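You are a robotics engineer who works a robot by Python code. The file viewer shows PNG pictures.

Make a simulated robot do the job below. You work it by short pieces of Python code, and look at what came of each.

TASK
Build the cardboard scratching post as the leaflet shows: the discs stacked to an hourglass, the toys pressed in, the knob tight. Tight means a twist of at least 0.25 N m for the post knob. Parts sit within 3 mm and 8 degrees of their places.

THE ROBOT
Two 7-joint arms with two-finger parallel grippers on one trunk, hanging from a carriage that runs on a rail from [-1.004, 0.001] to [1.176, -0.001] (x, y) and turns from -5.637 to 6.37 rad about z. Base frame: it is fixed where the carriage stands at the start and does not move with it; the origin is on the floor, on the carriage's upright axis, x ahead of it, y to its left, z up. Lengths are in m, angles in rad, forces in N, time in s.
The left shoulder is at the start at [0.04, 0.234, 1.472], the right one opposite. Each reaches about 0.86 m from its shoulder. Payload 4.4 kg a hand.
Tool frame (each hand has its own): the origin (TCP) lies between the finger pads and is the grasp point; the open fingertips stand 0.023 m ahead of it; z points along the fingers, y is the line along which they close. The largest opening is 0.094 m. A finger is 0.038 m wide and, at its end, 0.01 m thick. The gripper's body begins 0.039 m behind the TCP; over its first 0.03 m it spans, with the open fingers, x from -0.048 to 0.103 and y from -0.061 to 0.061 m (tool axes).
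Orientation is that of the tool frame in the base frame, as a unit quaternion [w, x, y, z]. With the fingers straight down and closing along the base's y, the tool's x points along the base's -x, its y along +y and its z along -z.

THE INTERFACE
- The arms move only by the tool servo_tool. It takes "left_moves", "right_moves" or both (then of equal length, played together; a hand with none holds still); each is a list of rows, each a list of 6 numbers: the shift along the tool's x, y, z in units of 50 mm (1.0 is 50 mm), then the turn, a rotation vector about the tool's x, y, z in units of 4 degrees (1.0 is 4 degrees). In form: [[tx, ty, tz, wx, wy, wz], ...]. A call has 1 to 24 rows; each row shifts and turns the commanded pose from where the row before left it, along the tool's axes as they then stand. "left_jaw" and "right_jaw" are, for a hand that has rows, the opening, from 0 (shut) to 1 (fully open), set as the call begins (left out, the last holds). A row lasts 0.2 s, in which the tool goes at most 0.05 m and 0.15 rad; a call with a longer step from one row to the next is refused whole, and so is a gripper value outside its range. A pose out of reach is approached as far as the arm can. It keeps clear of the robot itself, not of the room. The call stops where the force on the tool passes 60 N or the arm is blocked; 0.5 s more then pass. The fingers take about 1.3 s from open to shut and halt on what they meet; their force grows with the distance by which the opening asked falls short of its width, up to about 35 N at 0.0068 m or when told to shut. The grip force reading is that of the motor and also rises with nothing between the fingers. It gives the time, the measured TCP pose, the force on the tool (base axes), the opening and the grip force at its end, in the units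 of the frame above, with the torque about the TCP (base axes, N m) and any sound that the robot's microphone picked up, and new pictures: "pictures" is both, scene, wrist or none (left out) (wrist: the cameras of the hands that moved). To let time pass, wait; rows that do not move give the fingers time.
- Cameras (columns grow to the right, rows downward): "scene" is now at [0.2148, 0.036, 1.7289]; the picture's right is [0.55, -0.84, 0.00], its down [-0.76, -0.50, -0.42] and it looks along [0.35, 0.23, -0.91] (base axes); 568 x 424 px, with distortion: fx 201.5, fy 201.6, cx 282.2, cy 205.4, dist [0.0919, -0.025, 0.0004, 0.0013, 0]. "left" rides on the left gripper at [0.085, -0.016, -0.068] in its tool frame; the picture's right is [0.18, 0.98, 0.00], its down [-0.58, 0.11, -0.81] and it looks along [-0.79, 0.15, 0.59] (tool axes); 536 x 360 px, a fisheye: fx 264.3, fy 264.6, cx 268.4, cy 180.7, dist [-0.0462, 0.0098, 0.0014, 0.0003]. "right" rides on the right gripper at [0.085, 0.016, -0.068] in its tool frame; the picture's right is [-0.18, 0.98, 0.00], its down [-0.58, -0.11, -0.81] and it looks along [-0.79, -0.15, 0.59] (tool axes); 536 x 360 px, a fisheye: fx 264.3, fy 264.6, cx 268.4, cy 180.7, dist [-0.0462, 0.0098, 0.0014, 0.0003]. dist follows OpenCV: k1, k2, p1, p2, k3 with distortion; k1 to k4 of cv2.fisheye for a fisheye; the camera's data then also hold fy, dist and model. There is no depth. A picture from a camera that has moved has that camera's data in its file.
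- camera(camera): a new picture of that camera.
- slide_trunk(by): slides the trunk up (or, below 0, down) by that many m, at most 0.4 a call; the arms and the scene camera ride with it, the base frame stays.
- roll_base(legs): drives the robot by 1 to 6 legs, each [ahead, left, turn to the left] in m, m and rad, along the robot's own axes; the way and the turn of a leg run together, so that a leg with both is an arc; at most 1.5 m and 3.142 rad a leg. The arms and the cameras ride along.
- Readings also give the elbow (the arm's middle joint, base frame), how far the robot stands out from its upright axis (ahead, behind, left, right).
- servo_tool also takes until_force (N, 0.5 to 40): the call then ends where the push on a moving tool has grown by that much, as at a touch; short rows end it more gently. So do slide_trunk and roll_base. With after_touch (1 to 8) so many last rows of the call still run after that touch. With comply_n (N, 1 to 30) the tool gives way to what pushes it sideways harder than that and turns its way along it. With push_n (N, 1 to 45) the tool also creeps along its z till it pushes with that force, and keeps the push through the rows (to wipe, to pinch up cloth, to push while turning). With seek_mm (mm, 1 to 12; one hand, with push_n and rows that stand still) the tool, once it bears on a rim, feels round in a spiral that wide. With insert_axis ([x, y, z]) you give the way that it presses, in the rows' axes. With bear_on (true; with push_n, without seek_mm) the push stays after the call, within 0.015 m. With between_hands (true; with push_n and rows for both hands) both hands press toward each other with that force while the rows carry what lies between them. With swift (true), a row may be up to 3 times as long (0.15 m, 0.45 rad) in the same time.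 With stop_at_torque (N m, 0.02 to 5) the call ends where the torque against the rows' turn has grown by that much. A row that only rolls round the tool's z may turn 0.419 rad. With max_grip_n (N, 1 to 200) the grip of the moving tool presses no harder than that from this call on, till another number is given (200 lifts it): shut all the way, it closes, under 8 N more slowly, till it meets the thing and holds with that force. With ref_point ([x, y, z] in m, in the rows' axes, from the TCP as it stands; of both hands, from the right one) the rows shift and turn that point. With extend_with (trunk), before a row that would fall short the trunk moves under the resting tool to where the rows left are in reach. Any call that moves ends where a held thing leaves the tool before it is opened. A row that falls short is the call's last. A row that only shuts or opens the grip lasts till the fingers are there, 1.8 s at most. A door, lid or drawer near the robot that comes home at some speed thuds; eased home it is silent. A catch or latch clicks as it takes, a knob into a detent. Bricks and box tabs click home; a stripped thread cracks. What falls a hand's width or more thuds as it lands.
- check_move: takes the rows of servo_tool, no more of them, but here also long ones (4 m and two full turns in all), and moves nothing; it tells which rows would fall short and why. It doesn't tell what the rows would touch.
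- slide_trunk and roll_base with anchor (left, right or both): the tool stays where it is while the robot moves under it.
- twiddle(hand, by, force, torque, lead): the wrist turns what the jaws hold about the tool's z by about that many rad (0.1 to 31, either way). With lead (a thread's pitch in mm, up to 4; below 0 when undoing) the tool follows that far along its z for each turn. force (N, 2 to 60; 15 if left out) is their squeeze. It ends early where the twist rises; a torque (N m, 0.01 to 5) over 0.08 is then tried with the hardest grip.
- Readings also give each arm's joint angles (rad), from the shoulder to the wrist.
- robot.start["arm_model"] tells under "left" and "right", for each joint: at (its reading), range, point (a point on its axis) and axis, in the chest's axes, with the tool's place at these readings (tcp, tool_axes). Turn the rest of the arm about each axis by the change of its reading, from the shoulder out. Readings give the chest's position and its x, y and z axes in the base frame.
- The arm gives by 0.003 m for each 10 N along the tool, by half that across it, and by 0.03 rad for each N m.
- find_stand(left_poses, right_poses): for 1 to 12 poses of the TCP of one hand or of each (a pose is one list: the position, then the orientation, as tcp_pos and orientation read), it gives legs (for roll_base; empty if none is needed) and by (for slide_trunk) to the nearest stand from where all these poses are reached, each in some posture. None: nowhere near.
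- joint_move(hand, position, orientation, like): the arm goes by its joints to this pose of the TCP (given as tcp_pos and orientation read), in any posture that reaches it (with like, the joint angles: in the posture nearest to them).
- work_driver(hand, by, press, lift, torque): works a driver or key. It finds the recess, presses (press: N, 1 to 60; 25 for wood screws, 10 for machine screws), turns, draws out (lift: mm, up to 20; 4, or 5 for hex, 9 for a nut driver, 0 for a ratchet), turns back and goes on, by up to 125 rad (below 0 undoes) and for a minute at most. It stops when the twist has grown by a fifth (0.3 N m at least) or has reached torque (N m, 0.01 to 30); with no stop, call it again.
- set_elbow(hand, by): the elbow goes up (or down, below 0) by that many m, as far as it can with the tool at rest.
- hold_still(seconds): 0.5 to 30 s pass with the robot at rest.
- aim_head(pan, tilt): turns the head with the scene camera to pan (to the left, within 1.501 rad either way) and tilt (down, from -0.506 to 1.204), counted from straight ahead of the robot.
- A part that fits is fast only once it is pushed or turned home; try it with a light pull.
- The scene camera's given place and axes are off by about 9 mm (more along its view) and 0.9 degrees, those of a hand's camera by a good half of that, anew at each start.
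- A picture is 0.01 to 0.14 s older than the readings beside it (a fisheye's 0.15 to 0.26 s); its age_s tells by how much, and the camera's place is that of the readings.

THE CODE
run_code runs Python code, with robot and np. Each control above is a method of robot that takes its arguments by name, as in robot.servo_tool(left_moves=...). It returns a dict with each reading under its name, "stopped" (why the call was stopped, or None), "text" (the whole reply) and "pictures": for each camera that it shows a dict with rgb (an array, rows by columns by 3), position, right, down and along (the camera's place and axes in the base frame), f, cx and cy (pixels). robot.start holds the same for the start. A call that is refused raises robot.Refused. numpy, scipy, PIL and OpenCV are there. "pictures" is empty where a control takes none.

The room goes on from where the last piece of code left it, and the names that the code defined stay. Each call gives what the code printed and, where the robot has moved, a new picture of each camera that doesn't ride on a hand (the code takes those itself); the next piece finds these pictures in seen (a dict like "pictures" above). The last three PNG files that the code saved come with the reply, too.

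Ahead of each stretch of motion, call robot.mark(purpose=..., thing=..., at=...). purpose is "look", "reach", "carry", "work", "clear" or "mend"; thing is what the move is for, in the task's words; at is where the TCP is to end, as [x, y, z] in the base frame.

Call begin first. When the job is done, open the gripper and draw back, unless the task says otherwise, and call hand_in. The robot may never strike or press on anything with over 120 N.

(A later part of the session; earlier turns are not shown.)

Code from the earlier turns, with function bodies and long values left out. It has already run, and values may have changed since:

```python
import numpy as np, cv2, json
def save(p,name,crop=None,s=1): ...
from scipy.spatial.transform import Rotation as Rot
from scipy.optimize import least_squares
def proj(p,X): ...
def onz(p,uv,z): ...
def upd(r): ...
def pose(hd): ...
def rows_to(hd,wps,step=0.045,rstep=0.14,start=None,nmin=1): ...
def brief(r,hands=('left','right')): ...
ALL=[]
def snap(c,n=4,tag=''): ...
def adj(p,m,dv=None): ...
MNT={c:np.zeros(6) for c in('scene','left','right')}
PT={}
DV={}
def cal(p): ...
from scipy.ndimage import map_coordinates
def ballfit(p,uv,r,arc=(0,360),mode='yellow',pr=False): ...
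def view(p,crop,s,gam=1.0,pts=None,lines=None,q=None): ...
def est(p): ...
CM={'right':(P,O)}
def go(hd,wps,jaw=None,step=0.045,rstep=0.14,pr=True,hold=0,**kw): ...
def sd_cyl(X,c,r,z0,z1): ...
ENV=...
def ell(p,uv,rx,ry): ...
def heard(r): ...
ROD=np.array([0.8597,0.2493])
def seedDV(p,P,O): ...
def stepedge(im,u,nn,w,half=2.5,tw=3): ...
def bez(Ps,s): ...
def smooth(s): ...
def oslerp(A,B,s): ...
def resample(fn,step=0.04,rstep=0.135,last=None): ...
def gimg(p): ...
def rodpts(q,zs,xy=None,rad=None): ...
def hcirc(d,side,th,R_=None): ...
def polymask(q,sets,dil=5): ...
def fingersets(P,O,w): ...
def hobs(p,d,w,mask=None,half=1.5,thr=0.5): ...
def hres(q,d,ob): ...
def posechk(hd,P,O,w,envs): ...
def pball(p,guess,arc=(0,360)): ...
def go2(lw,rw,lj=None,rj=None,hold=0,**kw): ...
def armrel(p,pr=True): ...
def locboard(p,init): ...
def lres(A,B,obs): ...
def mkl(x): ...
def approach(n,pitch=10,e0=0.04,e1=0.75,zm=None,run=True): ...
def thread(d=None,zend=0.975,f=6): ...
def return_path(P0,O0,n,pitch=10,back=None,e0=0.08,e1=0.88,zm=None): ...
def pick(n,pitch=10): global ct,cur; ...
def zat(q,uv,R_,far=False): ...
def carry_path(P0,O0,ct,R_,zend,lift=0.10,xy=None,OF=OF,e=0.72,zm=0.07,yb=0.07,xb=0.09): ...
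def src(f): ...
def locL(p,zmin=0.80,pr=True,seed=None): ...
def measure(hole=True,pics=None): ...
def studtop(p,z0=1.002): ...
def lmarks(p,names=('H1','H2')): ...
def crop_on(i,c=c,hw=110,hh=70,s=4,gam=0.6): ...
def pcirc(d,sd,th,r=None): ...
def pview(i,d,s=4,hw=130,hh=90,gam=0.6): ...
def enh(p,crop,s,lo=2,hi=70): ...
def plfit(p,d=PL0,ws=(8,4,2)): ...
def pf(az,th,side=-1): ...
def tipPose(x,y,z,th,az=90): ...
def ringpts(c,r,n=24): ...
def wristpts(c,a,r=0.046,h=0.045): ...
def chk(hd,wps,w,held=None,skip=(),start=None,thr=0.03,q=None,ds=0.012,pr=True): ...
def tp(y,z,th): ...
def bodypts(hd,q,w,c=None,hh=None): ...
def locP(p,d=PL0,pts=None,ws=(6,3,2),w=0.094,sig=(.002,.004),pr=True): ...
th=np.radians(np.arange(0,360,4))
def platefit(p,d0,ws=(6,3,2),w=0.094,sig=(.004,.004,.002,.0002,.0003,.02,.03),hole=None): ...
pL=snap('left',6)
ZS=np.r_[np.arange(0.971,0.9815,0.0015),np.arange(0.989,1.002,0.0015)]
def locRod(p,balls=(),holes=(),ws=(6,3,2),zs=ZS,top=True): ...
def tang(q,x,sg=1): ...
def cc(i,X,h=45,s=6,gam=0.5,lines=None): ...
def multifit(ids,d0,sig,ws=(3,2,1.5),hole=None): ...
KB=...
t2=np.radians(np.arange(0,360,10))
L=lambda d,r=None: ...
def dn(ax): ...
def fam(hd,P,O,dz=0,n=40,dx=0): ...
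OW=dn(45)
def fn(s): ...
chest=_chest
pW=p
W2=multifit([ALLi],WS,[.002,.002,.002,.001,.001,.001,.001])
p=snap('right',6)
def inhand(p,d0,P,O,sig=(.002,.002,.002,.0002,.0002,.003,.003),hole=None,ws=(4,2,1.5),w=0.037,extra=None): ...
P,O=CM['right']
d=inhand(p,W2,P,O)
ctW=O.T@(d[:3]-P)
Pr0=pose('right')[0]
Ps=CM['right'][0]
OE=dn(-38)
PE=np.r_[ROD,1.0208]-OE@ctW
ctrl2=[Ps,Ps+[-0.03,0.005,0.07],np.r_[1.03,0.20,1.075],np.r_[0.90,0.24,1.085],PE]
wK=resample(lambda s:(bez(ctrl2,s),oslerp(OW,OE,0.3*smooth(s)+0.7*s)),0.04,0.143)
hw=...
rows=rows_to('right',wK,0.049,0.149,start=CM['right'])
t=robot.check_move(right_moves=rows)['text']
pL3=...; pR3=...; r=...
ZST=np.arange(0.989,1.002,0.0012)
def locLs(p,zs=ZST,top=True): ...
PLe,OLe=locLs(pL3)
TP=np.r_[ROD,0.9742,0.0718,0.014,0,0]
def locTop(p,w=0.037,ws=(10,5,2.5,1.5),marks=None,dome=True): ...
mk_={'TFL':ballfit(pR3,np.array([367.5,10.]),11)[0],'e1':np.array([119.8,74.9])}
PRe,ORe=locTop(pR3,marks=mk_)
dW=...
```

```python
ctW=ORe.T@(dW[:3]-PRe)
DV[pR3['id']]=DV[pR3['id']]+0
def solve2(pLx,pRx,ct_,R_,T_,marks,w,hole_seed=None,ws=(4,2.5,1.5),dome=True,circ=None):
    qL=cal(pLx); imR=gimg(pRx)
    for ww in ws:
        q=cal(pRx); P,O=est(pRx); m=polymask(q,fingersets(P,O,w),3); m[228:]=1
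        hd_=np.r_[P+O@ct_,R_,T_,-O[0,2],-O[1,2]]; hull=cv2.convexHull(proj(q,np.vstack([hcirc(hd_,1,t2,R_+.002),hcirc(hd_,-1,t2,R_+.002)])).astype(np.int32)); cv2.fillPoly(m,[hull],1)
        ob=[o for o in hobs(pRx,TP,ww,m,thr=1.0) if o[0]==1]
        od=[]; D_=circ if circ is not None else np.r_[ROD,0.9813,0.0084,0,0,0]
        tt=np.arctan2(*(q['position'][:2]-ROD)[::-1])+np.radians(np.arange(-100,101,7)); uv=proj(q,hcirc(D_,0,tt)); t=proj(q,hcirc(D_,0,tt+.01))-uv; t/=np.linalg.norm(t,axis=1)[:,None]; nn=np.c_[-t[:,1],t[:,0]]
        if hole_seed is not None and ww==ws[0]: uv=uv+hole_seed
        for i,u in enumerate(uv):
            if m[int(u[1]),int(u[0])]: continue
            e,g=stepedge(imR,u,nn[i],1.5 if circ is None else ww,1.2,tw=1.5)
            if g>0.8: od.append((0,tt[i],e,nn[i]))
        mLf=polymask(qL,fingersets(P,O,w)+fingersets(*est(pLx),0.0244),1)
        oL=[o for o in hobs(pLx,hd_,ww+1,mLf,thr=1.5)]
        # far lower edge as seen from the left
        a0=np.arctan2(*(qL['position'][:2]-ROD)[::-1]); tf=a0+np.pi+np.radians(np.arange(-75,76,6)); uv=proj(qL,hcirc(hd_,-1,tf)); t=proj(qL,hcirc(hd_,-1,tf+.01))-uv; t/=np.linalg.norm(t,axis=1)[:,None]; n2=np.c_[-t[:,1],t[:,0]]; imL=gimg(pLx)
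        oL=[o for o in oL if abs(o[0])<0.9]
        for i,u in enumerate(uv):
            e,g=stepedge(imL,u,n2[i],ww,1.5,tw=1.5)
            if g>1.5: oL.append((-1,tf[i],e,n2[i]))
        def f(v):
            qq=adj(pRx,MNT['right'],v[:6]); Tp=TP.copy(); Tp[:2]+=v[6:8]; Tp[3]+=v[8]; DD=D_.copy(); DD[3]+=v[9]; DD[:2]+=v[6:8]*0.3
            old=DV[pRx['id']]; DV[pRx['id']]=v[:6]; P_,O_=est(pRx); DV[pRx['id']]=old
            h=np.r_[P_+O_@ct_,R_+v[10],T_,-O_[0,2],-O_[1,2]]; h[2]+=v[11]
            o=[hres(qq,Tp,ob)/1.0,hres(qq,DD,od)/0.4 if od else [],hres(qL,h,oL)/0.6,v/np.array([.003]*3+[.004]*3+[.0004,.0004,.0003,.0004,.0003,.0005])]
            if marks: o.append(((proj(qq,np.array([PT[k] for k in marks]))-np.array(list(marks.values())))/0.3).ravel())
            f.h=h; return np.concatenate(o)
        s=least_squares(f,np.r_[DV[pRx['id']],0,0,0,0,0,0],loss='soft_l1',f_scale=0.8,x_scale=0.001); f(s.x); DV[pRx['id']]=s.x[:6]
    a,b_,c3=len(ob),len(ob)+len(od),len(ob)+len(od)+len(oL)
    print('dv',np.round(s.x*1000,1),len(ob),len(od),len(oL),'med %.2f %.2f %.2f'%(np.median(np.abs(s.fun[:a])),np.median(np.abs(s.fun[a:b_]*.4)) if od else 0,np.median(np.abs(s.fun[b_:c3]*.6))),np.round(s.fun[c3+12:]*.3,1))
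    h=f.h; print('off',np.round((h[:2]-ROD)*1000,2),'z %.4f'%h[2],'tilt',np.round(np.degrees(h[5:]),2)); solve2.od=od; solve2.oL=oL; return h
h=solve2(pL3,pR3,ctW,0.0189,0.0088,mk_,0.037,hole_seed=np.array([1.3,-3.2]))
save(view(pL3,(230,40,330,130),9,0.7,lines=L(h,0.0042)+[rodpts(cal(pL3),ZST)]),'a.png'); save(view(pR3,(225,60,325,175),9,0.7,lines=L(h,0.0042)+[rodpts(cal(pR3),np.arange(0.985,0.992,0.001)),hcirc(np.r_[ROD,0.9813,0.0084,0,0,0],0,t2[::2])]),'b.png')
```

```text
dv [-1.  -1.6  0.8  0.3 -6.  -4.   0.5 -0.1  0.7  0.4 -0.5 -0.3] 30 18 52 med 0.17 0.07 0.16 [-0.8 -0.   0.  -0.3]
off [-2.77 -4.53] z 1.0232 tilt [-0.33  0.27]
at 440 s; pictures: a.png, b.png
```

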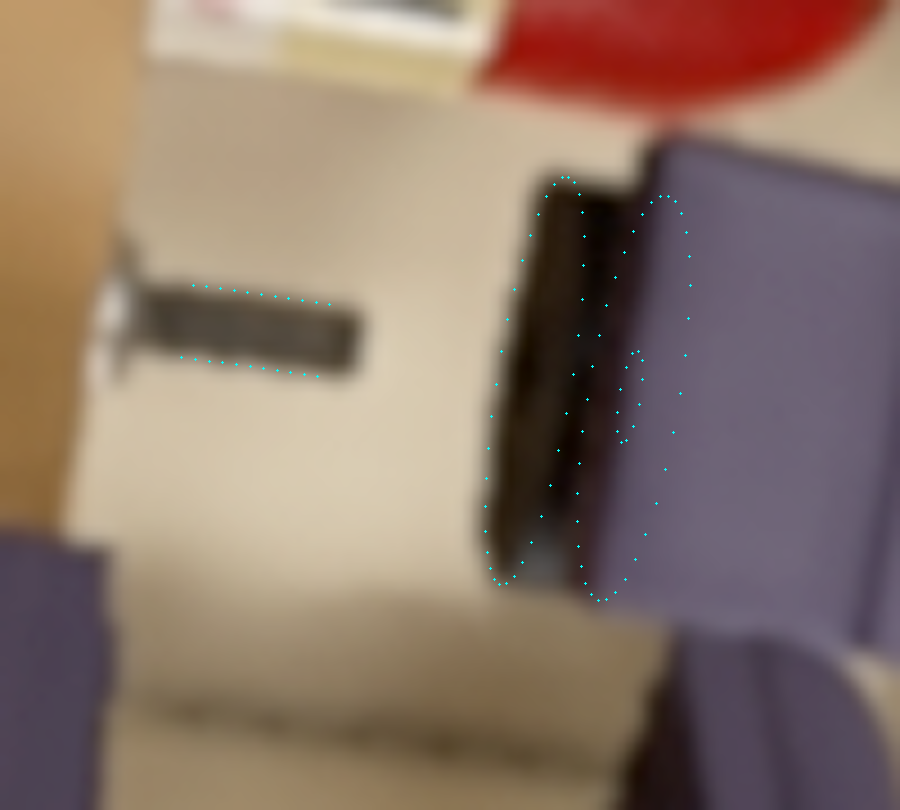

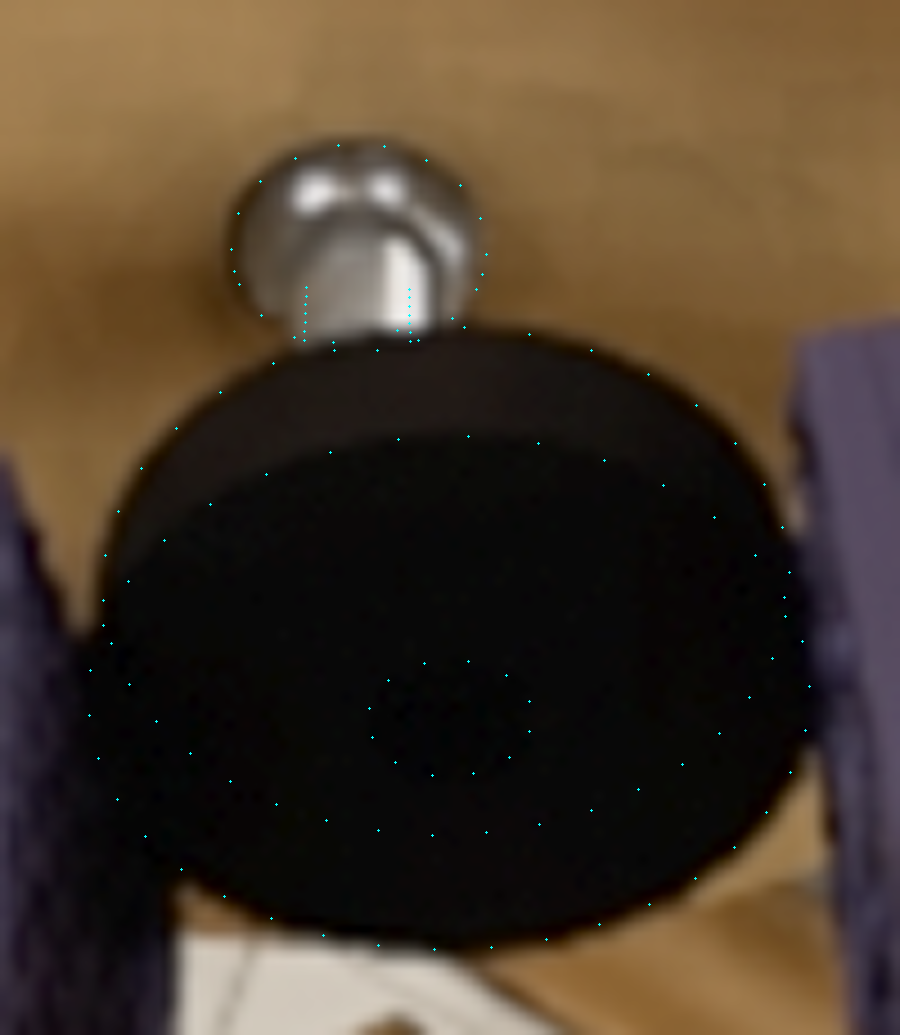

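```python
P1,O1=est(pR3); CM['right']=(P1,O1); O2=OE
c1=P1+O1@ctW; tgt=np.r_[ROD+[-0.0001,-0.0001],1.0045+0.0025+0.0044]; P2=P1+(tgt-h[:3])+(O1@ctW-O2@ctW)
robot.mark(purpose='carry',thing='washer',at=list(map(float,P2-[0,0,0.022])))
r=go('right',[(P2,O2,0.005)],hold=2); print(heard(r))
pL4=snap('left',6); pR4=snap('right',6); seedDV(pR4,*CM['right']); DV[pL4['id']]=DV[pL3['id']].copy(); locLs(pL4,top=False)
q=cal(pR4); mk4={'TFL':ballfit(pR4,proj(q,PT['TFL']),11)[0]} if False else None
h=solve2(pL4,pR4,ctW,0.0189,0.0088,mk4,0.037,ws=(3,2,1.5))
save(view(pL4,(230,40,330,130),9,0.7,lines=L(h,0.0042)+[rodpts(cal(pL4),ZST)]),'a.png'); save(view(pR4,(130,0,430,200),3.5,0.7,lines=L(h,0.0042)+[hcirc(TP,1,th),hcirc(np.r_[ROD,0.9813,0.0084,0,0,0],0,t2[::2])]),'b.png')
```

```text
t 441.0 stopped None
right [0.8593, 0.2525, 1.0333] [-0.001, 0.947, -0.322, -0.001] F [-0.6, -0.1, 0.0] M [0.02, -0.01, 0.03] w 0.0372 16.2 q [0.227, 0.028, -1.22, 1.614, 0.222, -1.663, 0.302] elb [1.1621, 0.1322, 1.1926]
  est [0.8589 0.2493 1.033 ]
[]
rodfit dv [-1.6  1.  -0.8 -3.5  2.2 -1.   8.   3. ] 22 med 0.06 [ 0.2 -0.2 -0.2  0.3 -0.1  0. ]
dv [-0.1 -0.1  0.9  0.5  1.1 -0.1 -0.1  0.   0.8  0.1 -0.5 -1.1] 55 21 43 med 0.20 0.34 0.10 []
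off [-0.2   1.13] z 1.0099 tilt [ 0.08 -0.14]
at 441 s; pictures: scene, a.png, b.png
```

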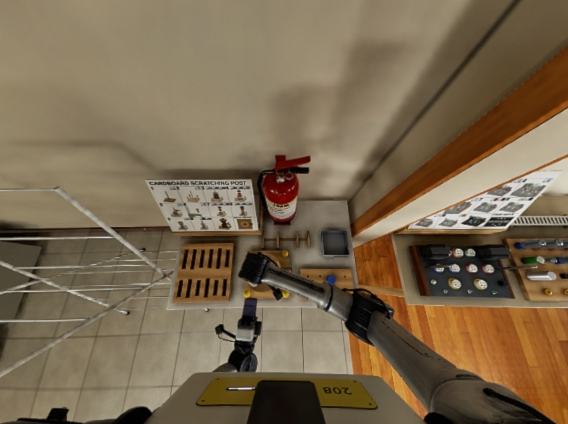

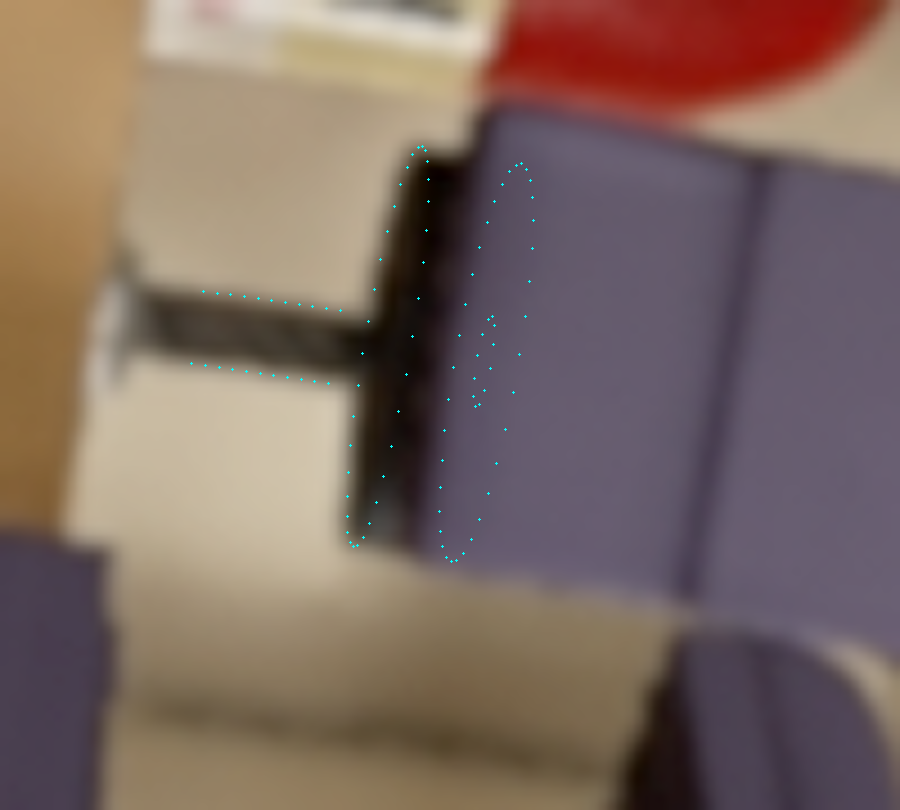

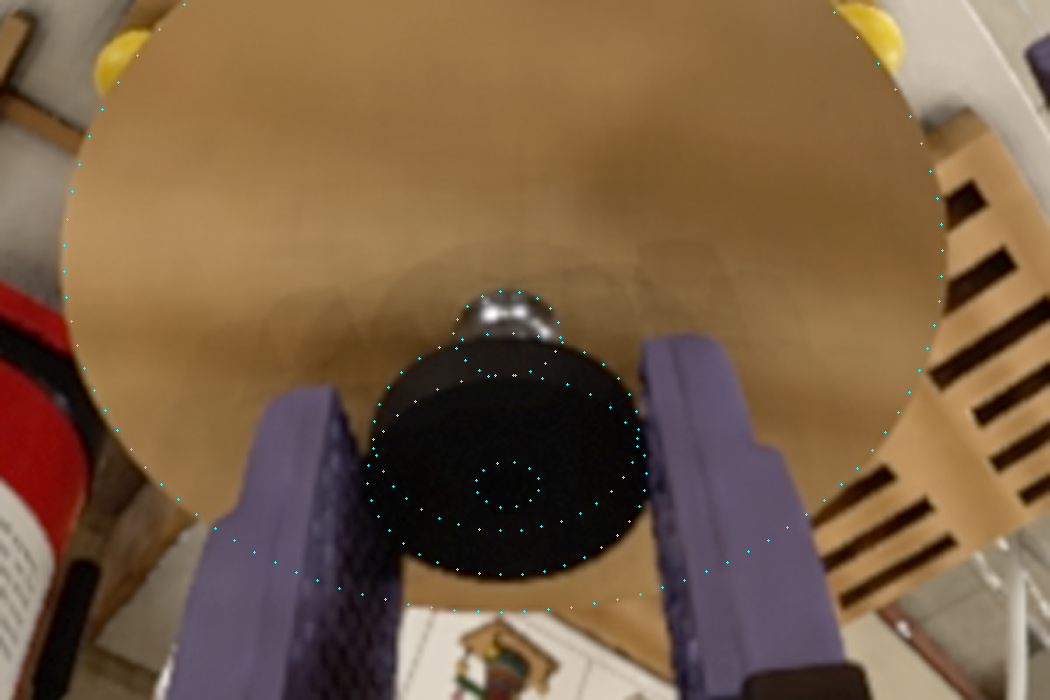

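```python
P1,O1=CM['right']; sh=np.array([0.0001,-0.0009,0]); zc0=h[2]+0.0005; Pr0=pose('right')[0]
robot.mark(purpose='carry',thing='washer',at=list(map(float,P1+sh+[0,0,-0.025])))
r=go('right',[(P1+sh+[0,0,-0.0005],O1,0.002),(P1+sh+[0,0,-0.027],O1,0.004)],until_force=4,comply_n=1.5); print(heard(r)); print('underside',zc0-0.0044+pose('right')[0][2]-Pr0[2])
pL5=snap('left',6); pR5=snap('right',4); DV[pL5['id']]=DV[pL4['id']].copy(); seedDV(pR5,*CM['right'])
hh_=np.r_[ROD,zc0+pose('right')[0][2]-Pr0[2],0.0189,0.0088,0,0]
save(view(pL5,(215,40,315,130),9,0.7,lines=L(hh_,0.0042)),'a.png'); save(view(pR5,(130,40,430,220),3.5,0.6),'b.png')
```

```text
t 443.1 stopped stopped in row 8 (right hand): the force on the tool changed by as much as was asked; the commanded pose now lies on the row's line, as far along as the tool got
right [0.8588, 0.2506, 1.0095] [-0.001, 0.947, -0.321, -0.001] F [0.2, -1.4, 0.0] M [0.0, -0.02, 0.03] w 0.0372 16.4 q [0.22, 0.023, -1.223, 1.55, 0.213, -1.6, 0.291] elb [1.1599, 0.1282, 1.1937]
  est [0.8584 0.2474 1.0092]
[]
underside 0.9822288414682565
at 443 s; pictures: scene, a.png, b.png
```

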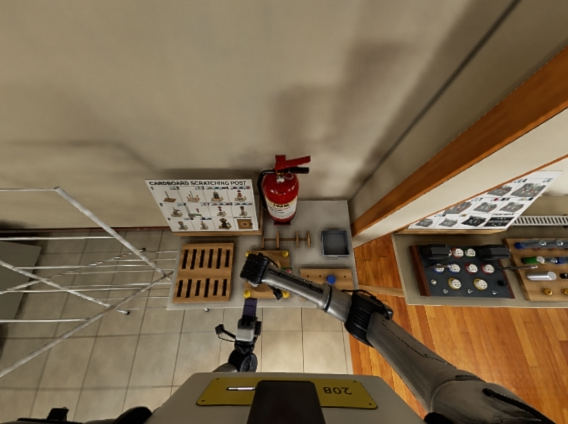

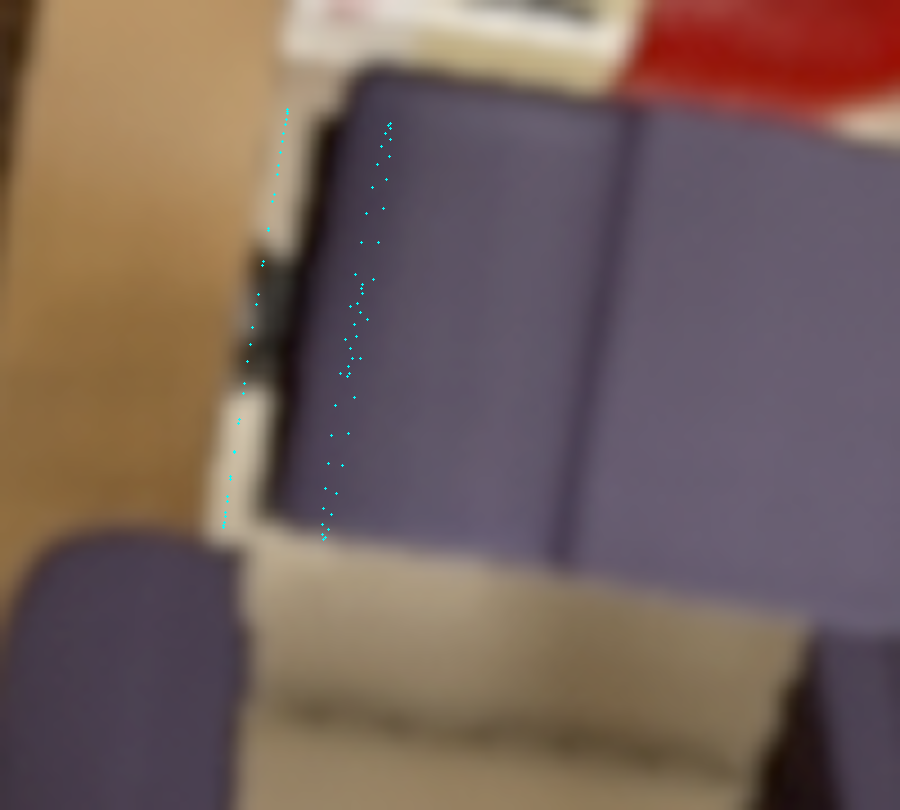

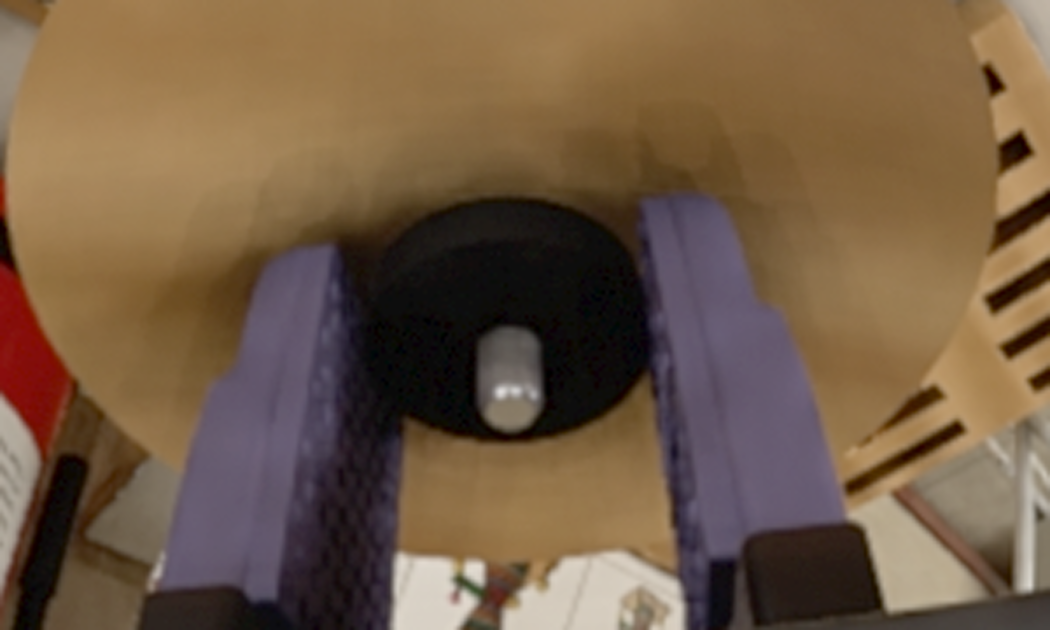

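```python
def octv(x,sd,k): a=x[5]+np.radians(45)*np.asarray(k,float); return np.c_[x[0]+x[3]*np.cos(a),x[1]+x[3]*np.sin(a),np.full(np.size(a),x[2]+sd*x[4]/2)]
def octpts(x,sd,n=5,N=8):
    a=x[5]+2*np.pi/N*np.arange(N+1); V=np.c_[x[0]+x[3]*np.cos(a),x[1]+x[3]*np.sin(a),np.full(N+1,x[2]+sd*x[4]/2)]
    return np.vstack([V[i]+(V[i+1]-V[i])*t for i in range(N) for t in np.arange(n)/n])
q=cal(pW); V=np.array([onz(q,np.array([130+(u[0]+.5)/5-.5,(u[1]+.5)/5-.5]),0.758) for u in [(118,160),(163,305),(305,373),(460,349),(553,240)]]); print(V)
print(np.linalg.norm(np.diff(V,axis=0),axis=1),np.degrees(np.arctan2(np.diff(V[:,1]),np.diff(V[:,0]))))
def blueoutline(p,X,rad):
    q=cal(p); im=p['rgb'].astype(float); b_=(im[...,2]-im[...,0])/(im.sum(2)+20); u=proj(q,X); R_=rad/np.linalg.norm(X-q['position'])*264*1.9; out=[]
    for a in np.radians(np.arange(0,360,3)):
        rr=np.arange(R_*0.25,R_,0.1); xs,ys=u[0]+rr*np.cos(a),u[1]+rr*np.sin(a); ok=(xs>1)&(ys>1)&(xs<534)&(ys<358); v=map_coordinates(b_,[ys[ok],xs[ok]],order=1)
        k=np.where(v<0.02)[0]
        if len(k) and k[0]>0 and v[min(len(v)-1,k[0]+15)]<-0.08: out.append([xs[ok][k[0]],ys[ok][k[0]]])
    return np.array(out)
def hulld(uv,pts):
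    hl=cv2.convexHull((uv*64).astype(np.float32))[:,0]/64.; e=np.roll(hl,-1,0)-hl; n=np.c_[e[:,1],-e[:,0]]/np.linalg.norm(e,axis=1)[:,None]; n*=np.sign(((hl-hl.mean(0))*n).sum(1))[:,None]
    return ((pts[:,None]-hl[None])*n[None]).sum(2).max(1)
pics=[pW,ALL[48],ALL[53],ALL[63],ALL[66]]; outs=[blueoutline(pp,KB[:3],0.02) for pp in pics]; print([len(o) for o in outs])
for N in (8,9,10):
  best=None
  for a0 in np.radians(np.arange(0,360/N,9)):
    x0=np.r_[1.170,0.2195,0.7478,0.020,0.0215,a0]
    f=lambda x:np.concatenate([hulld(proj(cal(pp),np.vstack([octpts(x,1,3,N),octpts(x,-1,3,N)])),o)*(2 if pp is pW else 1) for pp,o in zip(pics,outs)]+[[(x[2]-x[4]/2-0.737)/0.00003]])
    s=least_squares(f,x0,loss='soft_l1',f_scale=0.5,x_scale=[.001]*5+[.05],diff_step=None,jac='3-point') if False else least_squares(lambda y:f(x0+(y-1)*[1,1,1,1,1,30]),np.ones(6),loss='soft_l1',f_scale=0.5,x_scale=0.001,diff_step=2e-5)
    x=x0+(s.x-1)*[1,1,1,1,1,30]
    if best is None or s.cost<best[0]: best=(s.cost,x)
  print(N,best[0],np.round(best[1][:5],4),np.degrees(best[1][5])%(360/N))
  if N==8: KO=best[1]
save(view(pW,(130,0,270,100),7,0.6,lines=[octpts(KO,1),octpts(KO,-1)]),'a.png')
```

```text
[[1.1638 0.2378 0.758 ]
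 [1.1514 0.2282 0.758 ]
 [1.1508 0.2127 0.758 ]
 [1.1604 0.2011 0.758 ]
 [1.1745 0.1997 0.758 ]]
[0.0157 0.0155 0.0151 0.0142] [-142.1532  -92.23    -50.3395   -5.8497]
[86, 116, 115, 120, 118]
8 125.49082246448563 [1.1699 0.2191 0.7478 0.02   0.0216] 17.03995235865906
9 138.6897112398449 [1.1699 0.2191 0.7476 0.0199 0.0213] 2.5309411338068273
10 137.24809091817414 [1.1698 0.2191 0.7477 0.0197 0.0214] 2.543256742704905
at 443 s; pictures: a.png
```

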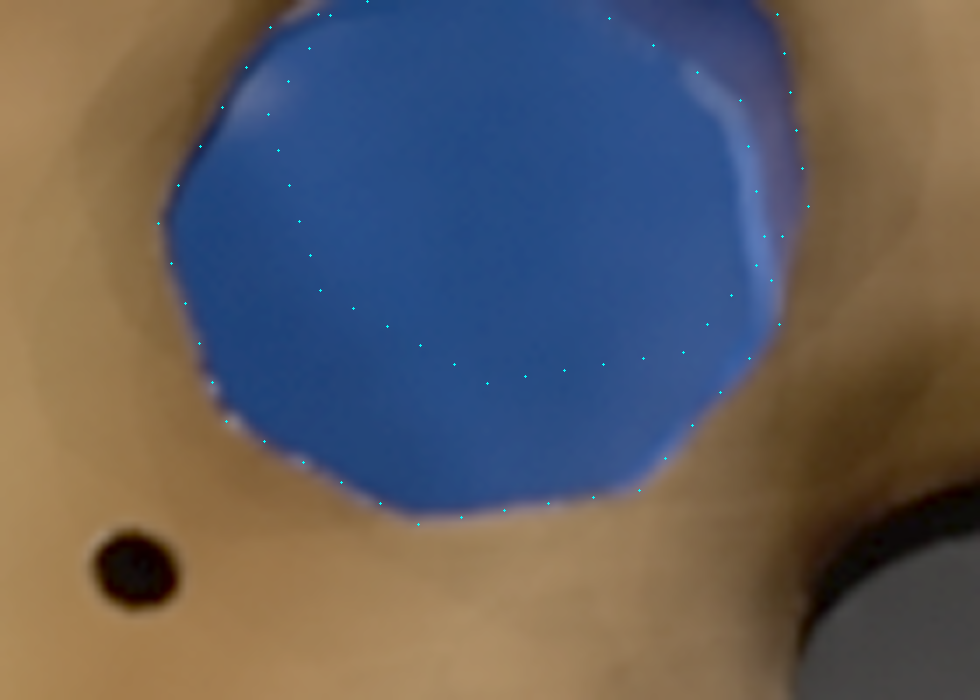

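```python
ENV['rod']=lambda X:np.minimum(sd_cyl(X,ROD,0.019,0.98,0.9945),sd_cyl(X,ROD,0.004,0.74,1.0045))
P0,O0=CM['right']; OK_=dn(-5.5); PKp=np.r_[KO[:2],0.802]; P1=P0+[0,0,0.022]
ctrl=[P1,P1+[0.01,0,0.035],np.r_[1.04,0.225,1.07],np.r_[1.16,0.22,0.95],PKp+[0,0,0.04],PKp]
wN=[(P0+[0,0,0.006],O0),(P1,O0)]+resample(lambda s:(bez(ctrl,s),oslerp(O0,OK_,smooth(s))),0.045,0.143)
q1=chk('right',wN,0.05,thr=0.04); chk('right',wN[4:],0.05,thr=0.04,start=wN[3],q=chk.Q[8])
chk('right',[(np.r_[KO[:2],0.766],OK_)],0.05,start=wN[-1],q=q1)
rows=[[0.]*6]+rows_to('right',wN,0.049,0.149,start=CM['right'])+[[0.]*6]; t=robot.check_move(right_moves=rows)['text']; print(len(rows),t[:300])
print(np.round([w_[0] for w_ in wN],3))
```

```text
12 wps; margin 0.29 (J6) minJ2 0.02 min|J6| 0.75 q [ 0.18  0.5  -1.34  1.16  0.43 -0.75 -0.45] elb [1.34 0.1  1.22] {'rod': '0.0037 finger @0', 'stack': '0.0082 finger @0', 'knob': '0.0205 finger @11'}
8 wps; margin 0.29 (J6) minJ2 0.13 min|J6| 0.75 q [ 0.18  0.5  -1.34  1.16  0.43 -0.75 -0.45] elb [1.34 0.1  1.22] {'stack': '0.0356 finger @0', 'knob': '0.0205 finger @7'}
1 wps; margin 0.80 (J2) minJ2 0.40 min|J6| 0.63 q [ 0.19  0.4  -1.35  0.92  0.48 -0.63 -0.52] elb [1.3  0.11 1.21] {'knob': '0.0046 finger @0', 'board': '0.0060 finger @0', 'table': '0.0260 finger @0'}
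14 every row is in reach
[[0.858 0.247 1.015]
 [0.858 0.247 1.031]
 [0.898 0.243 1.048]
 [0.942 0.239 1.045]
 [0.985 0.234 1.033]
 [1.026 0.23  1.015]
 [1.064 0.227 0.991]
 [1.098 0.224 0.962]
 [1.126 0.222 0.927]
 [1.149 0.22  0.889]
 [1.164 0.219 0.846]
 [1.17  0.219 0.802]]
at 443 s; pictures: scene
```

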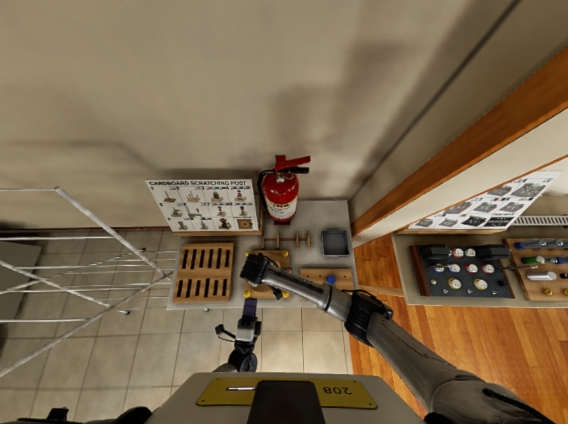

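```python
robot.mark(purpose='reach',thing='post knob',at=list(map(float,np.r_[KO[:2],0.766])))
r=upd(robot.servo_tool(right_moves=rows,right_jaw=0.050/0.094)); brief(r,('right',)); print(heard(r)); CM['right']=(PKp,OK_)
p=snap('right',6); pK=p; seedDV(p,*CM['right']); q=cal(p)
print({k:np.round(proj(q,PT[k])) for k in ('H1','H2','H4','bFL','bBL','TFR','TBR')})
save(view(p,(0,0,536,260),2,0.6,lines=[octpts(KO,1),octpts(KO,-1)]),'a.png')
pL6=snap('left',6); DV[pL6['id']]=DV[pL4['id']].copy(); WP=np.r_[ROD,0.9900,0.0189,0.0088,0,0]
save(view(pL6,(215,40,315,130),9,0.7,lines=L(WP)+[rodpts(cal(pL6),ZST)]),'b.png')
```

```text
t 447.0 stopped None
right [1.1719, 0.2277, 0.8033] [-0.002, 0.999, -0.043, -0.002] F [0.6, -0.1, -0.3] M [0.0, 0.0, -0.01] w 0.0501 0.0 q [0.188, 0.503, -1.328, 1.154, 0.442, -0.752, -0.482] elb [1.3375, 0.107, 1.2237]
[]
{'H1': array([290., 189.]), 'H2': array([272., 143.]), 'H4': array([206., -18.]), 'bFL': array([397., 190.]), 'bBL': array([264., 212.]), 'TFR': array([372., 271.]), 'TBR': array([230., 285.])}
at 447 s; pictures: scene, a.png, b.png
```

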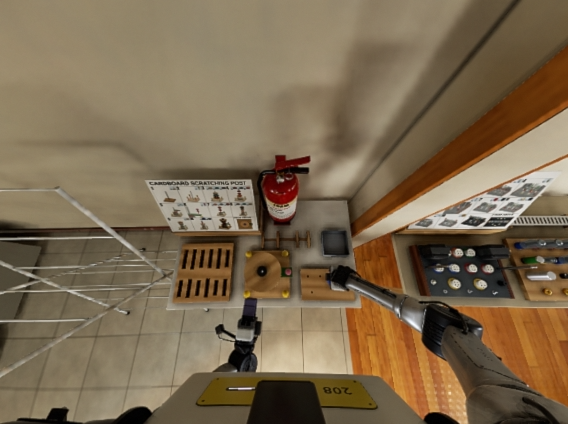

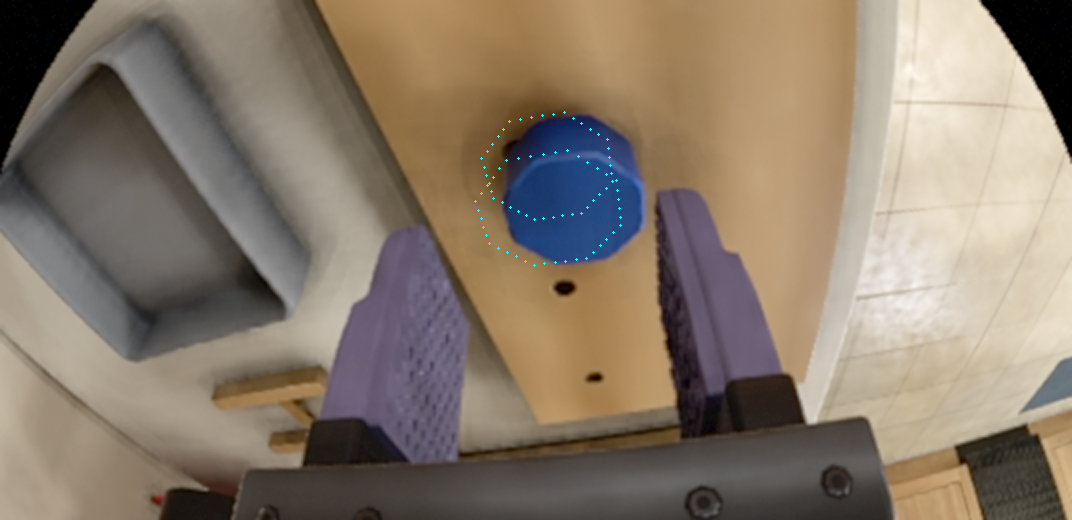

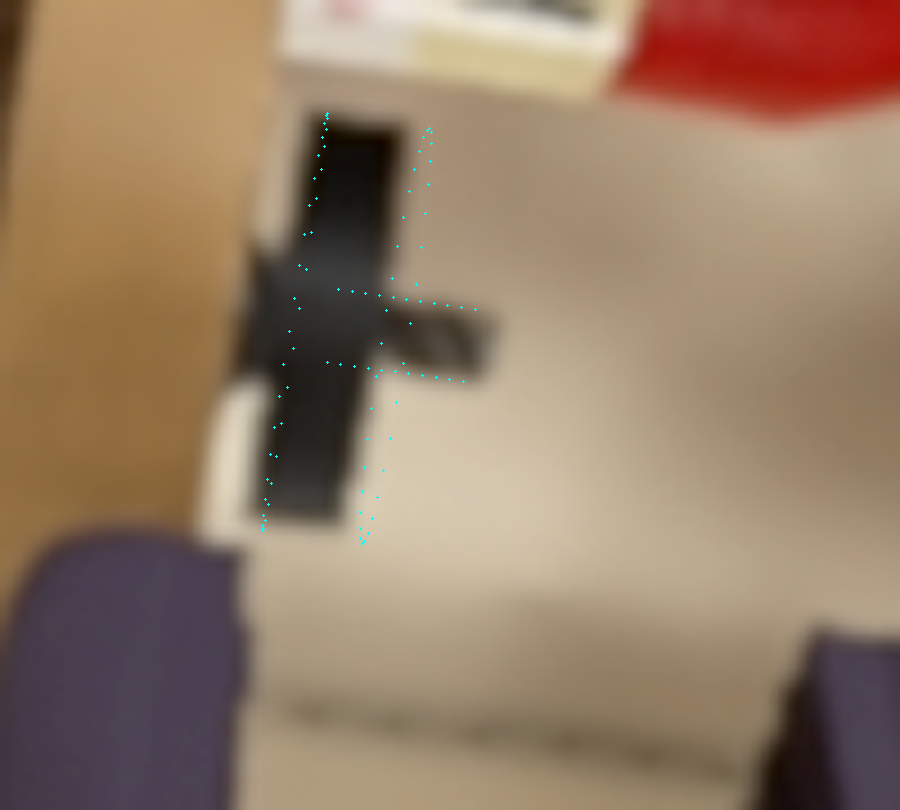

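```python
pts={'H1':ell(p,ell(p,np.array([297.,188.5]),6,4),6,4),'H2':ell(p,ell(p,np.array([282.,143.5]),7,5),7,5),'bBL':np.array([268.5,211.5])}
DV[p['id']]=np.zeros(6); locP(p,None,pts,w=0.05)
def blueoutline(p,X,rad,u=None):
    q=cal(p); im=p['rgb'].astype(float); b_=(im[...,2]-im[...,0])/(im.sum(2)+20); u=proj(q,X) if u is None else u; R_=rad/np.linalg.norm(X-q['position'])*264*1.9; out=[]
    for a in np.radians(np.arange(0,360,3)):
        rr=np.arange(R_*0.25,R_,0.1); xs,ys=u[0]+rr*np.cos(a),u[1]+rr*np.sin(a); ok=(xs>1)&(ys>1)&(xs<534)&(ys<358); v=map_coordinates(b_,[ys[ok],xs[ok]],order=1)
        k=np.where(v<0.02)[0]
        if len(k) and k[0]>0 and v[min(len(v)-1,k[0]+15)]<-0.08: out.append([xs[ok][k[0]],ys[ok][k[0]]])
    return np.array(out)
o=blueoutline(p,KO[:3],0.02); print(len(o))
def f(y):
    v=(y-1)[:6]; x=KO.copy(); x[5]+=(y[6]-1)*30; x[3]+=y[7]-1; q=adj(p,MNT['right'],v)
    return np.r_[hulld(proj(q,np.vstack([octpts(x,1,3),octpts(x,-1,3)])),o)/0.8,((proj(q,np.array([PT[k] for k in pts]))-np.array(list(pts.values())))/0.3).ravel(),v/np.array([.002]*3+[.004]*3),(y[7]-1)/0.0003]
s=least_squares(f,np.r_[DV[p['id']],0,0]+1,loss='soft_l1',x_scale=0.001,diff_step=2e-5); DV[p['id']]=s.x[:6]-1; K3=KO.copy(); K3[5]+=(s.x[6]-1)*30
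print(np.round((s.x-1)*1000,1),np.degrees(K3[5])%45,np.median(np.abs(s.fun[:len(o)]))*.8,np.round(s.fun[len(o):len(o)+6]*.3,1))
P,O=est(p); print(P,np.round((P-PKp)*1000,1),np.round(np.degrees(Rot.from_matrix(O@OK_.T).as_rotvec()),2))
save(view(p,(230,45,345,155),8,0.6,lines=[octpts(K3,1),octpts(K3,-1)]),'a.png')
```

```text
dv [ 0.7 -1.8  0.1 -0.1  2.7  5.6] 0 med 0.00 [-0.3  0.1 -0.  -0.1  0.7  0.1]
120
[ 0.3 -2.9 -0.2 -0.6  3.3 -0.2 -0.1 -0.1] 16.910836224853107 0.3562243178197811 [-0.3  0.1 -0.5 -0.1  0.8  0.2]
[1.1724 0.2258 0.8023] [2.5 6.7 0.3] [0.23 0.19 0.56]
at 447 s; pictures: a.png
```

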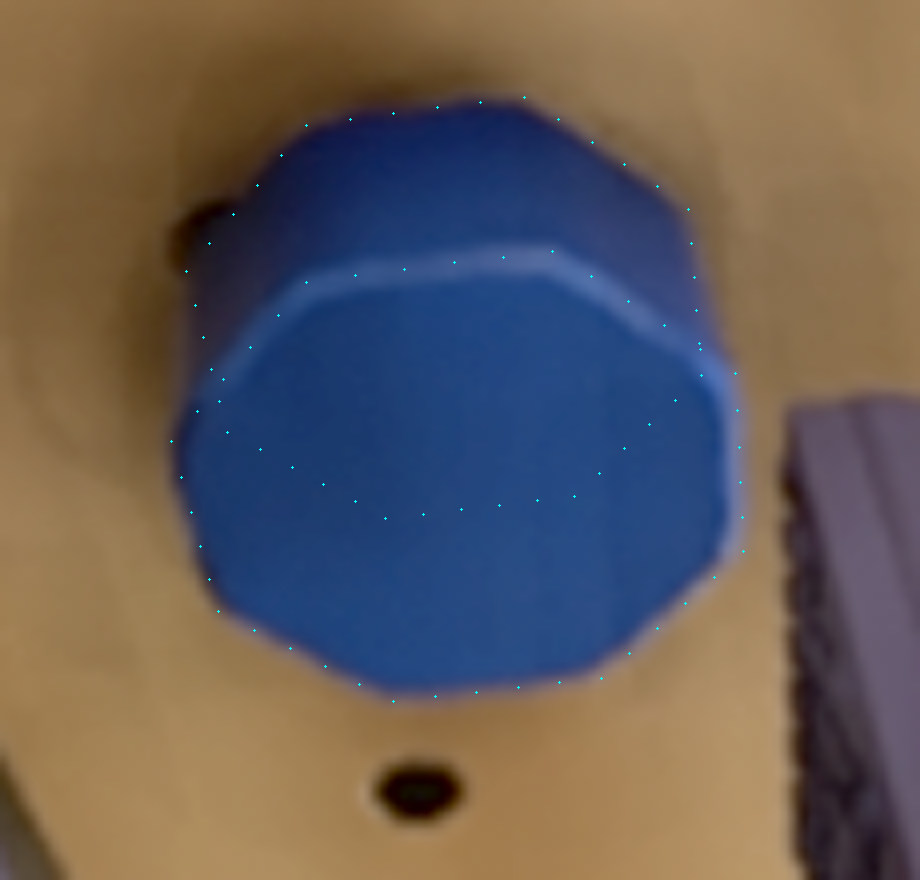

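```python
CM['right']=(P,O); G=np.r_[K3[:2],0.7662]
robot.mark(purpose='reach',thing='post knob',at=list(map(float,G)))
r=go('right',[(G+[0,0,0.021],OK_,0.018),(G,OK_,0.011)],hold=1)
def knobfit(p,P,O,x0,w,free_z=False):
    q=cal(p); o=blueoutline(p,x0[:3],0.02); m=polymask(q,fingersets(P,O,w),2); o=np.array([u for u in o if not m[int(u[1]),int(u[0])]])
    def f(y):
        x=x0+(y-1)*[1,1,1,1,1,30]
        return np.r_[hulld(proj(q,np.vstack([octpts(x,1,3),octpts(x,-1,3)])),o)/0.6,(y-1)/np.array([.003,.003,.002 if free_z else .0007,.0001,.0002,.003])]
    s=least_squares(f,np.ones(6),loss='soft_l1',x_scale=0.001,diff_step=2e-5); x=x0+(s.x-1)*[1,1,1,1,1,30]
    print('knob in tool',np.round(O.T@(x[:3]-P)*1000,2),'R,H',np.round(x[3:5]*1000,1),'rot',np.round(np.degrees(x[5]-x0[5]),1),len(o),'med %.2f'%(np.median(np.abs(s.fun[:len(o)]))*.6)); return x
p=snap('right',6); seedDV(p,*CM['right']); P,O=CM['right']; x=knobfit(p,P,O,K3,0.05)
save(view(p,(190,70,370,230),5.5,0.6,lines=[octpts(x,1),octpts(x,-1)]),'a.png')
```

```text
t 448.2 stopped None
right [1.1679, 0.2185, 0.7681] [0.002, 0.999, -0.049, 0.0] F [-0.5, 0.0, -0.3] M [0.0, 0.0, 0.01] w 0.0501 0.0 q [0.187, 0.394, -1.335, 0.929, 0.471, -0.641, -0.529] elb [1.3002, 0.109, 1.2072]
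  est [1.1699 0.2191 0.7662]
knob in tool [ 1.41 -1.69 17.79] R,H [20.  21.8] rot -3.7 100 med 0.46
at 448 s; pictures: scene, a.png
```

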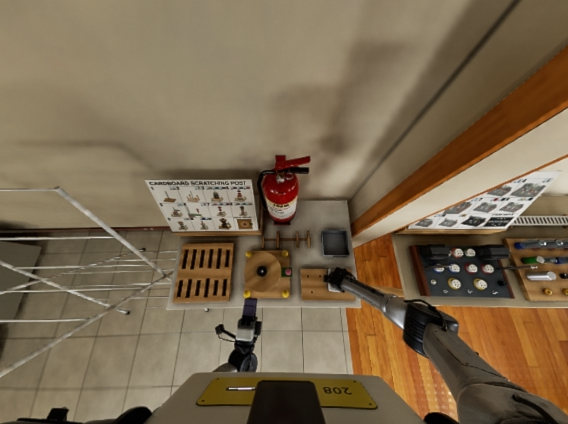

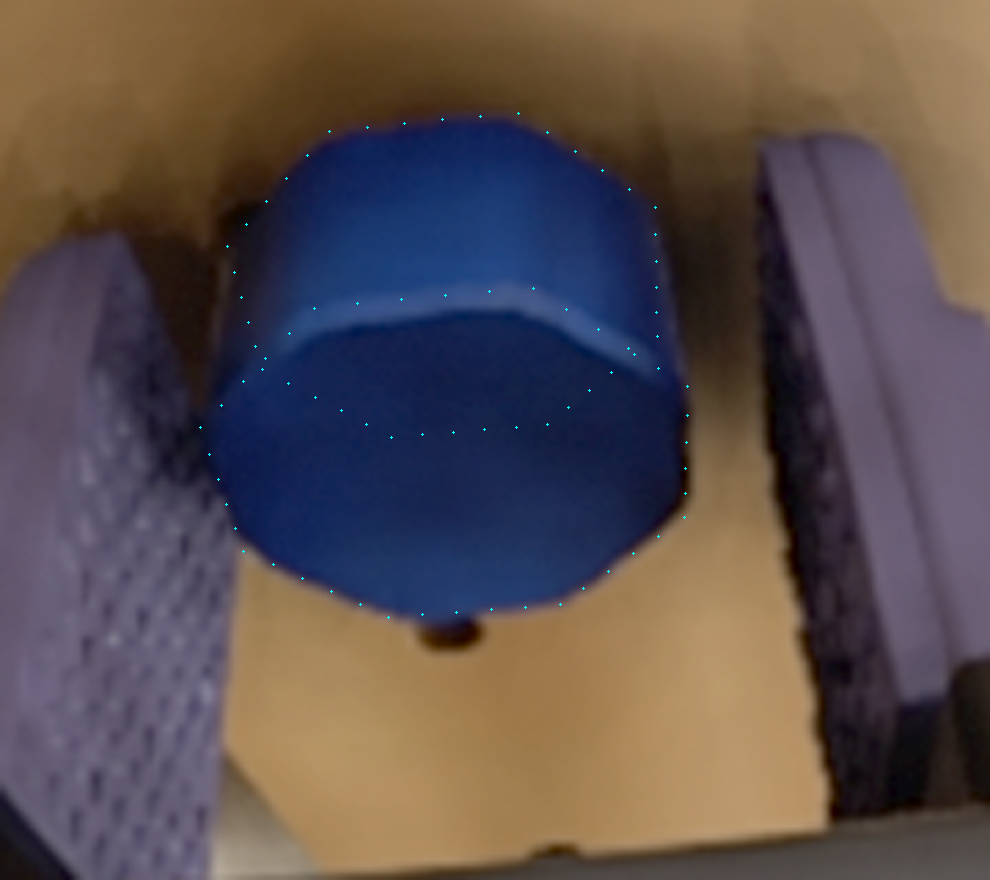

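```python
P,O=CM['right']; G2=P+O@[0.0013,-0.0015,0]
r=go('right',[(G2,O,0.002)],jaw=0.0,max_grip_n=20,hold=4); print(heard(r))
p=snap('right',6); pK2=p; seedDV(p,*CM['right']); P,O=CM['right']; x0=x.copy(); x0[5]=K3[5]; xK=knobfit(p,P,O,x0,0.037)
save(view(p,(190,70,370,230),5.5,0.6,lines=[octpts(xK,1),octpts(xK,-1)]),'a.png')
```

```text
t 449.3 stopped None
right [1.1696, 0.2202, 0.7675] [0.002, 0.999, -0.049, 0.0] F [-0.2, 0.4, -0.1] M [0.02, -0.02, 0.0] w 0.0395 19.9 q [0.188, 0.396, -1.335, 0.925, 0.475, -0.639, -0.534] elb [1.3001, 0.1075, 1.2097]
  est [1.1713 0.2205 0.7662]
[]
knob in tool [-0.2  -0.19 18.03] R,H [19.9 22. ] rot 0.3 69 med 0.44
at 449 s; pictures: scene, a.png
```

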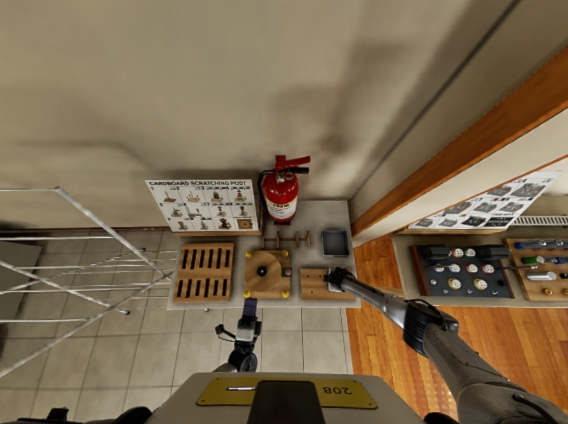

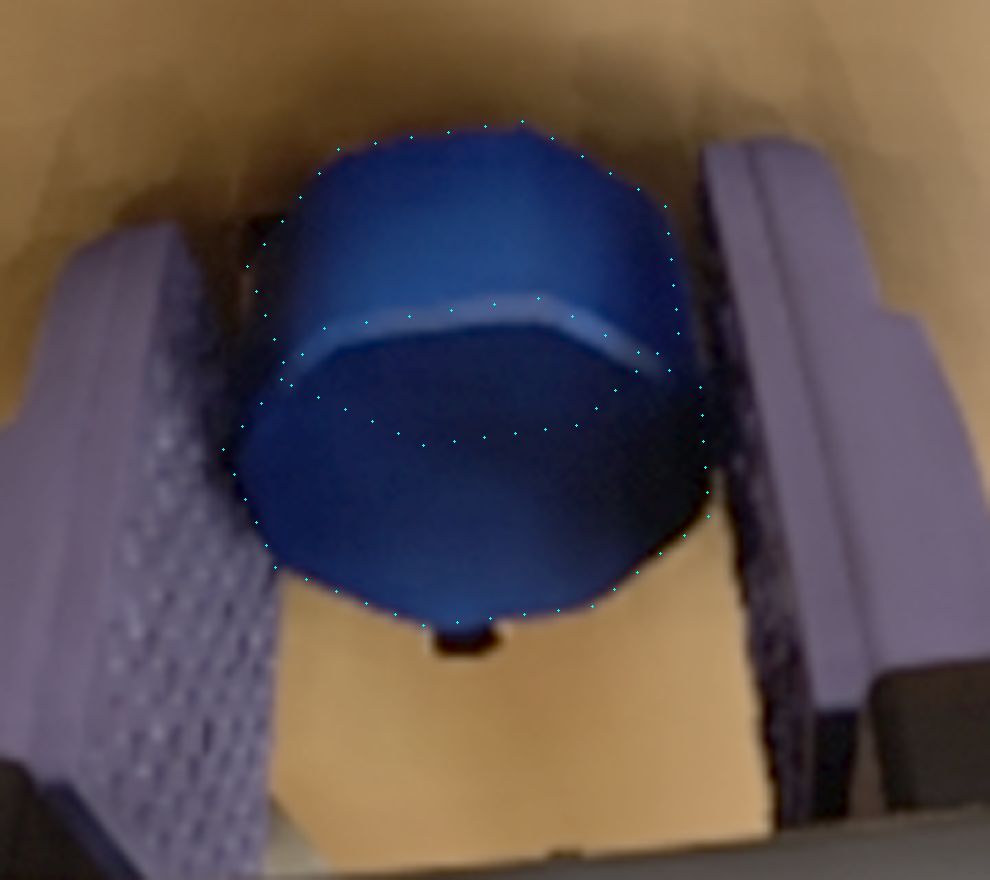

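```python
ctK=np.array([-0.0002,-0.0002,0.0180]); ENV.pop('knob',None)
CM['right']=(np.array([1.1701,0.2192,0.7660]),pose('right')[1]); Ps,Os=CM['right']; PE=np.r_[ROD+[0.0015,0.002],1.0430]
ctrl2=[Ps+[0,0,0.012],Ps+[0,0,0.10],np.r_[1.12,0.22,1.0],np.r_[0.99,0.235,1.10],np.r_[0.88,0.248,1.085],PE]
wK=[(Ps+[0,0,0.012],Os)]+resample(lambda s:(bez(ctrl2,s),oslerp(Os,OE,smooth(s))),0.043,0.143)
hk=hw.copy(); hk[:,2]=0.029
chk('right',wK,0.04,hk,thr=0.05)
rows=rows_to('right',wK,0.049,0.149,start=CM['right']); t=robot.check_move(right_moves=rows)['text']; print(len(rows),t[:300])
if t.startswith('every row') and min(v[0] for k_,v in chk.best.items() if k_ not in('board','table'))>0.008:
    robot.mark(purpose='carry',thing='post knob',at=list(map(float,PE)))
    r=go('right',wK,step=0.049,rstep=0.149,hold=2); print(heard(r))
    pL7=snap('left',6); pR7=snap('right',6); seedDV(pR7,*CM['right']); DV[pL7['id']]=DV[pL4['id']].copy(); locLs(pL7,zs=np.arange(0.996,1.0025,0.0008))
    d0=np.r_[PE+OE@ctK,0.0193,0.022,0,0]; WP=np.r_[ROD,0.9886,0.0189,0.0082,0,0]
    save(view(pL7,(220,30,340,140),8,0.7,lines=L(d0)+L(WP)+[rodpts(cal(pL7),ZST)]),'a.png'); save(view(pR7,(130,0,430,220),3.5,0.7,lines=L(d0)+L(WP)+[hcirc(TP,1,th)]),'b.png')
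```

```text
13 wps; margin 0.24 (J6) minJ2 0.03 min|J6| 0.64 q [ 0.22  0.03 -1.2   1.65  0.22 -1.7   0.3 ] elb [1.16 0.13 1.19] {'table': '0.0259 held @0', 'board': '0.0059 held @0', 'rod': '0.0095 held @12', 'stack': '0.0330 held @12'}
13 every row is in reach
t 452.7 stopped None
right [0.8596, 0.2529, 1.0449] [-0.003, 0.945, -0.326, 0.0] F [0.6, -0.5, -0.3] M [0.0, -0.01, 0.01] w 0.0392 18.6 q [0.23, 0.03, -1.213, 1.653, 0.22, -1.705, 0.312] elb [1.1637, 0.1323, 1.1927]
  est [0.8612 0.2513 1.043 ]
[]
rodfit dv [-1.7  0.5 -0.1 -0.7  2.4 -1.5  8.   3.1] 18 med 0.11 [ 0.1 -0.3 -0.3  0.3  0.   0.   0.   0. ]
at 453 s; pictures: scene, a.png, b.png
```

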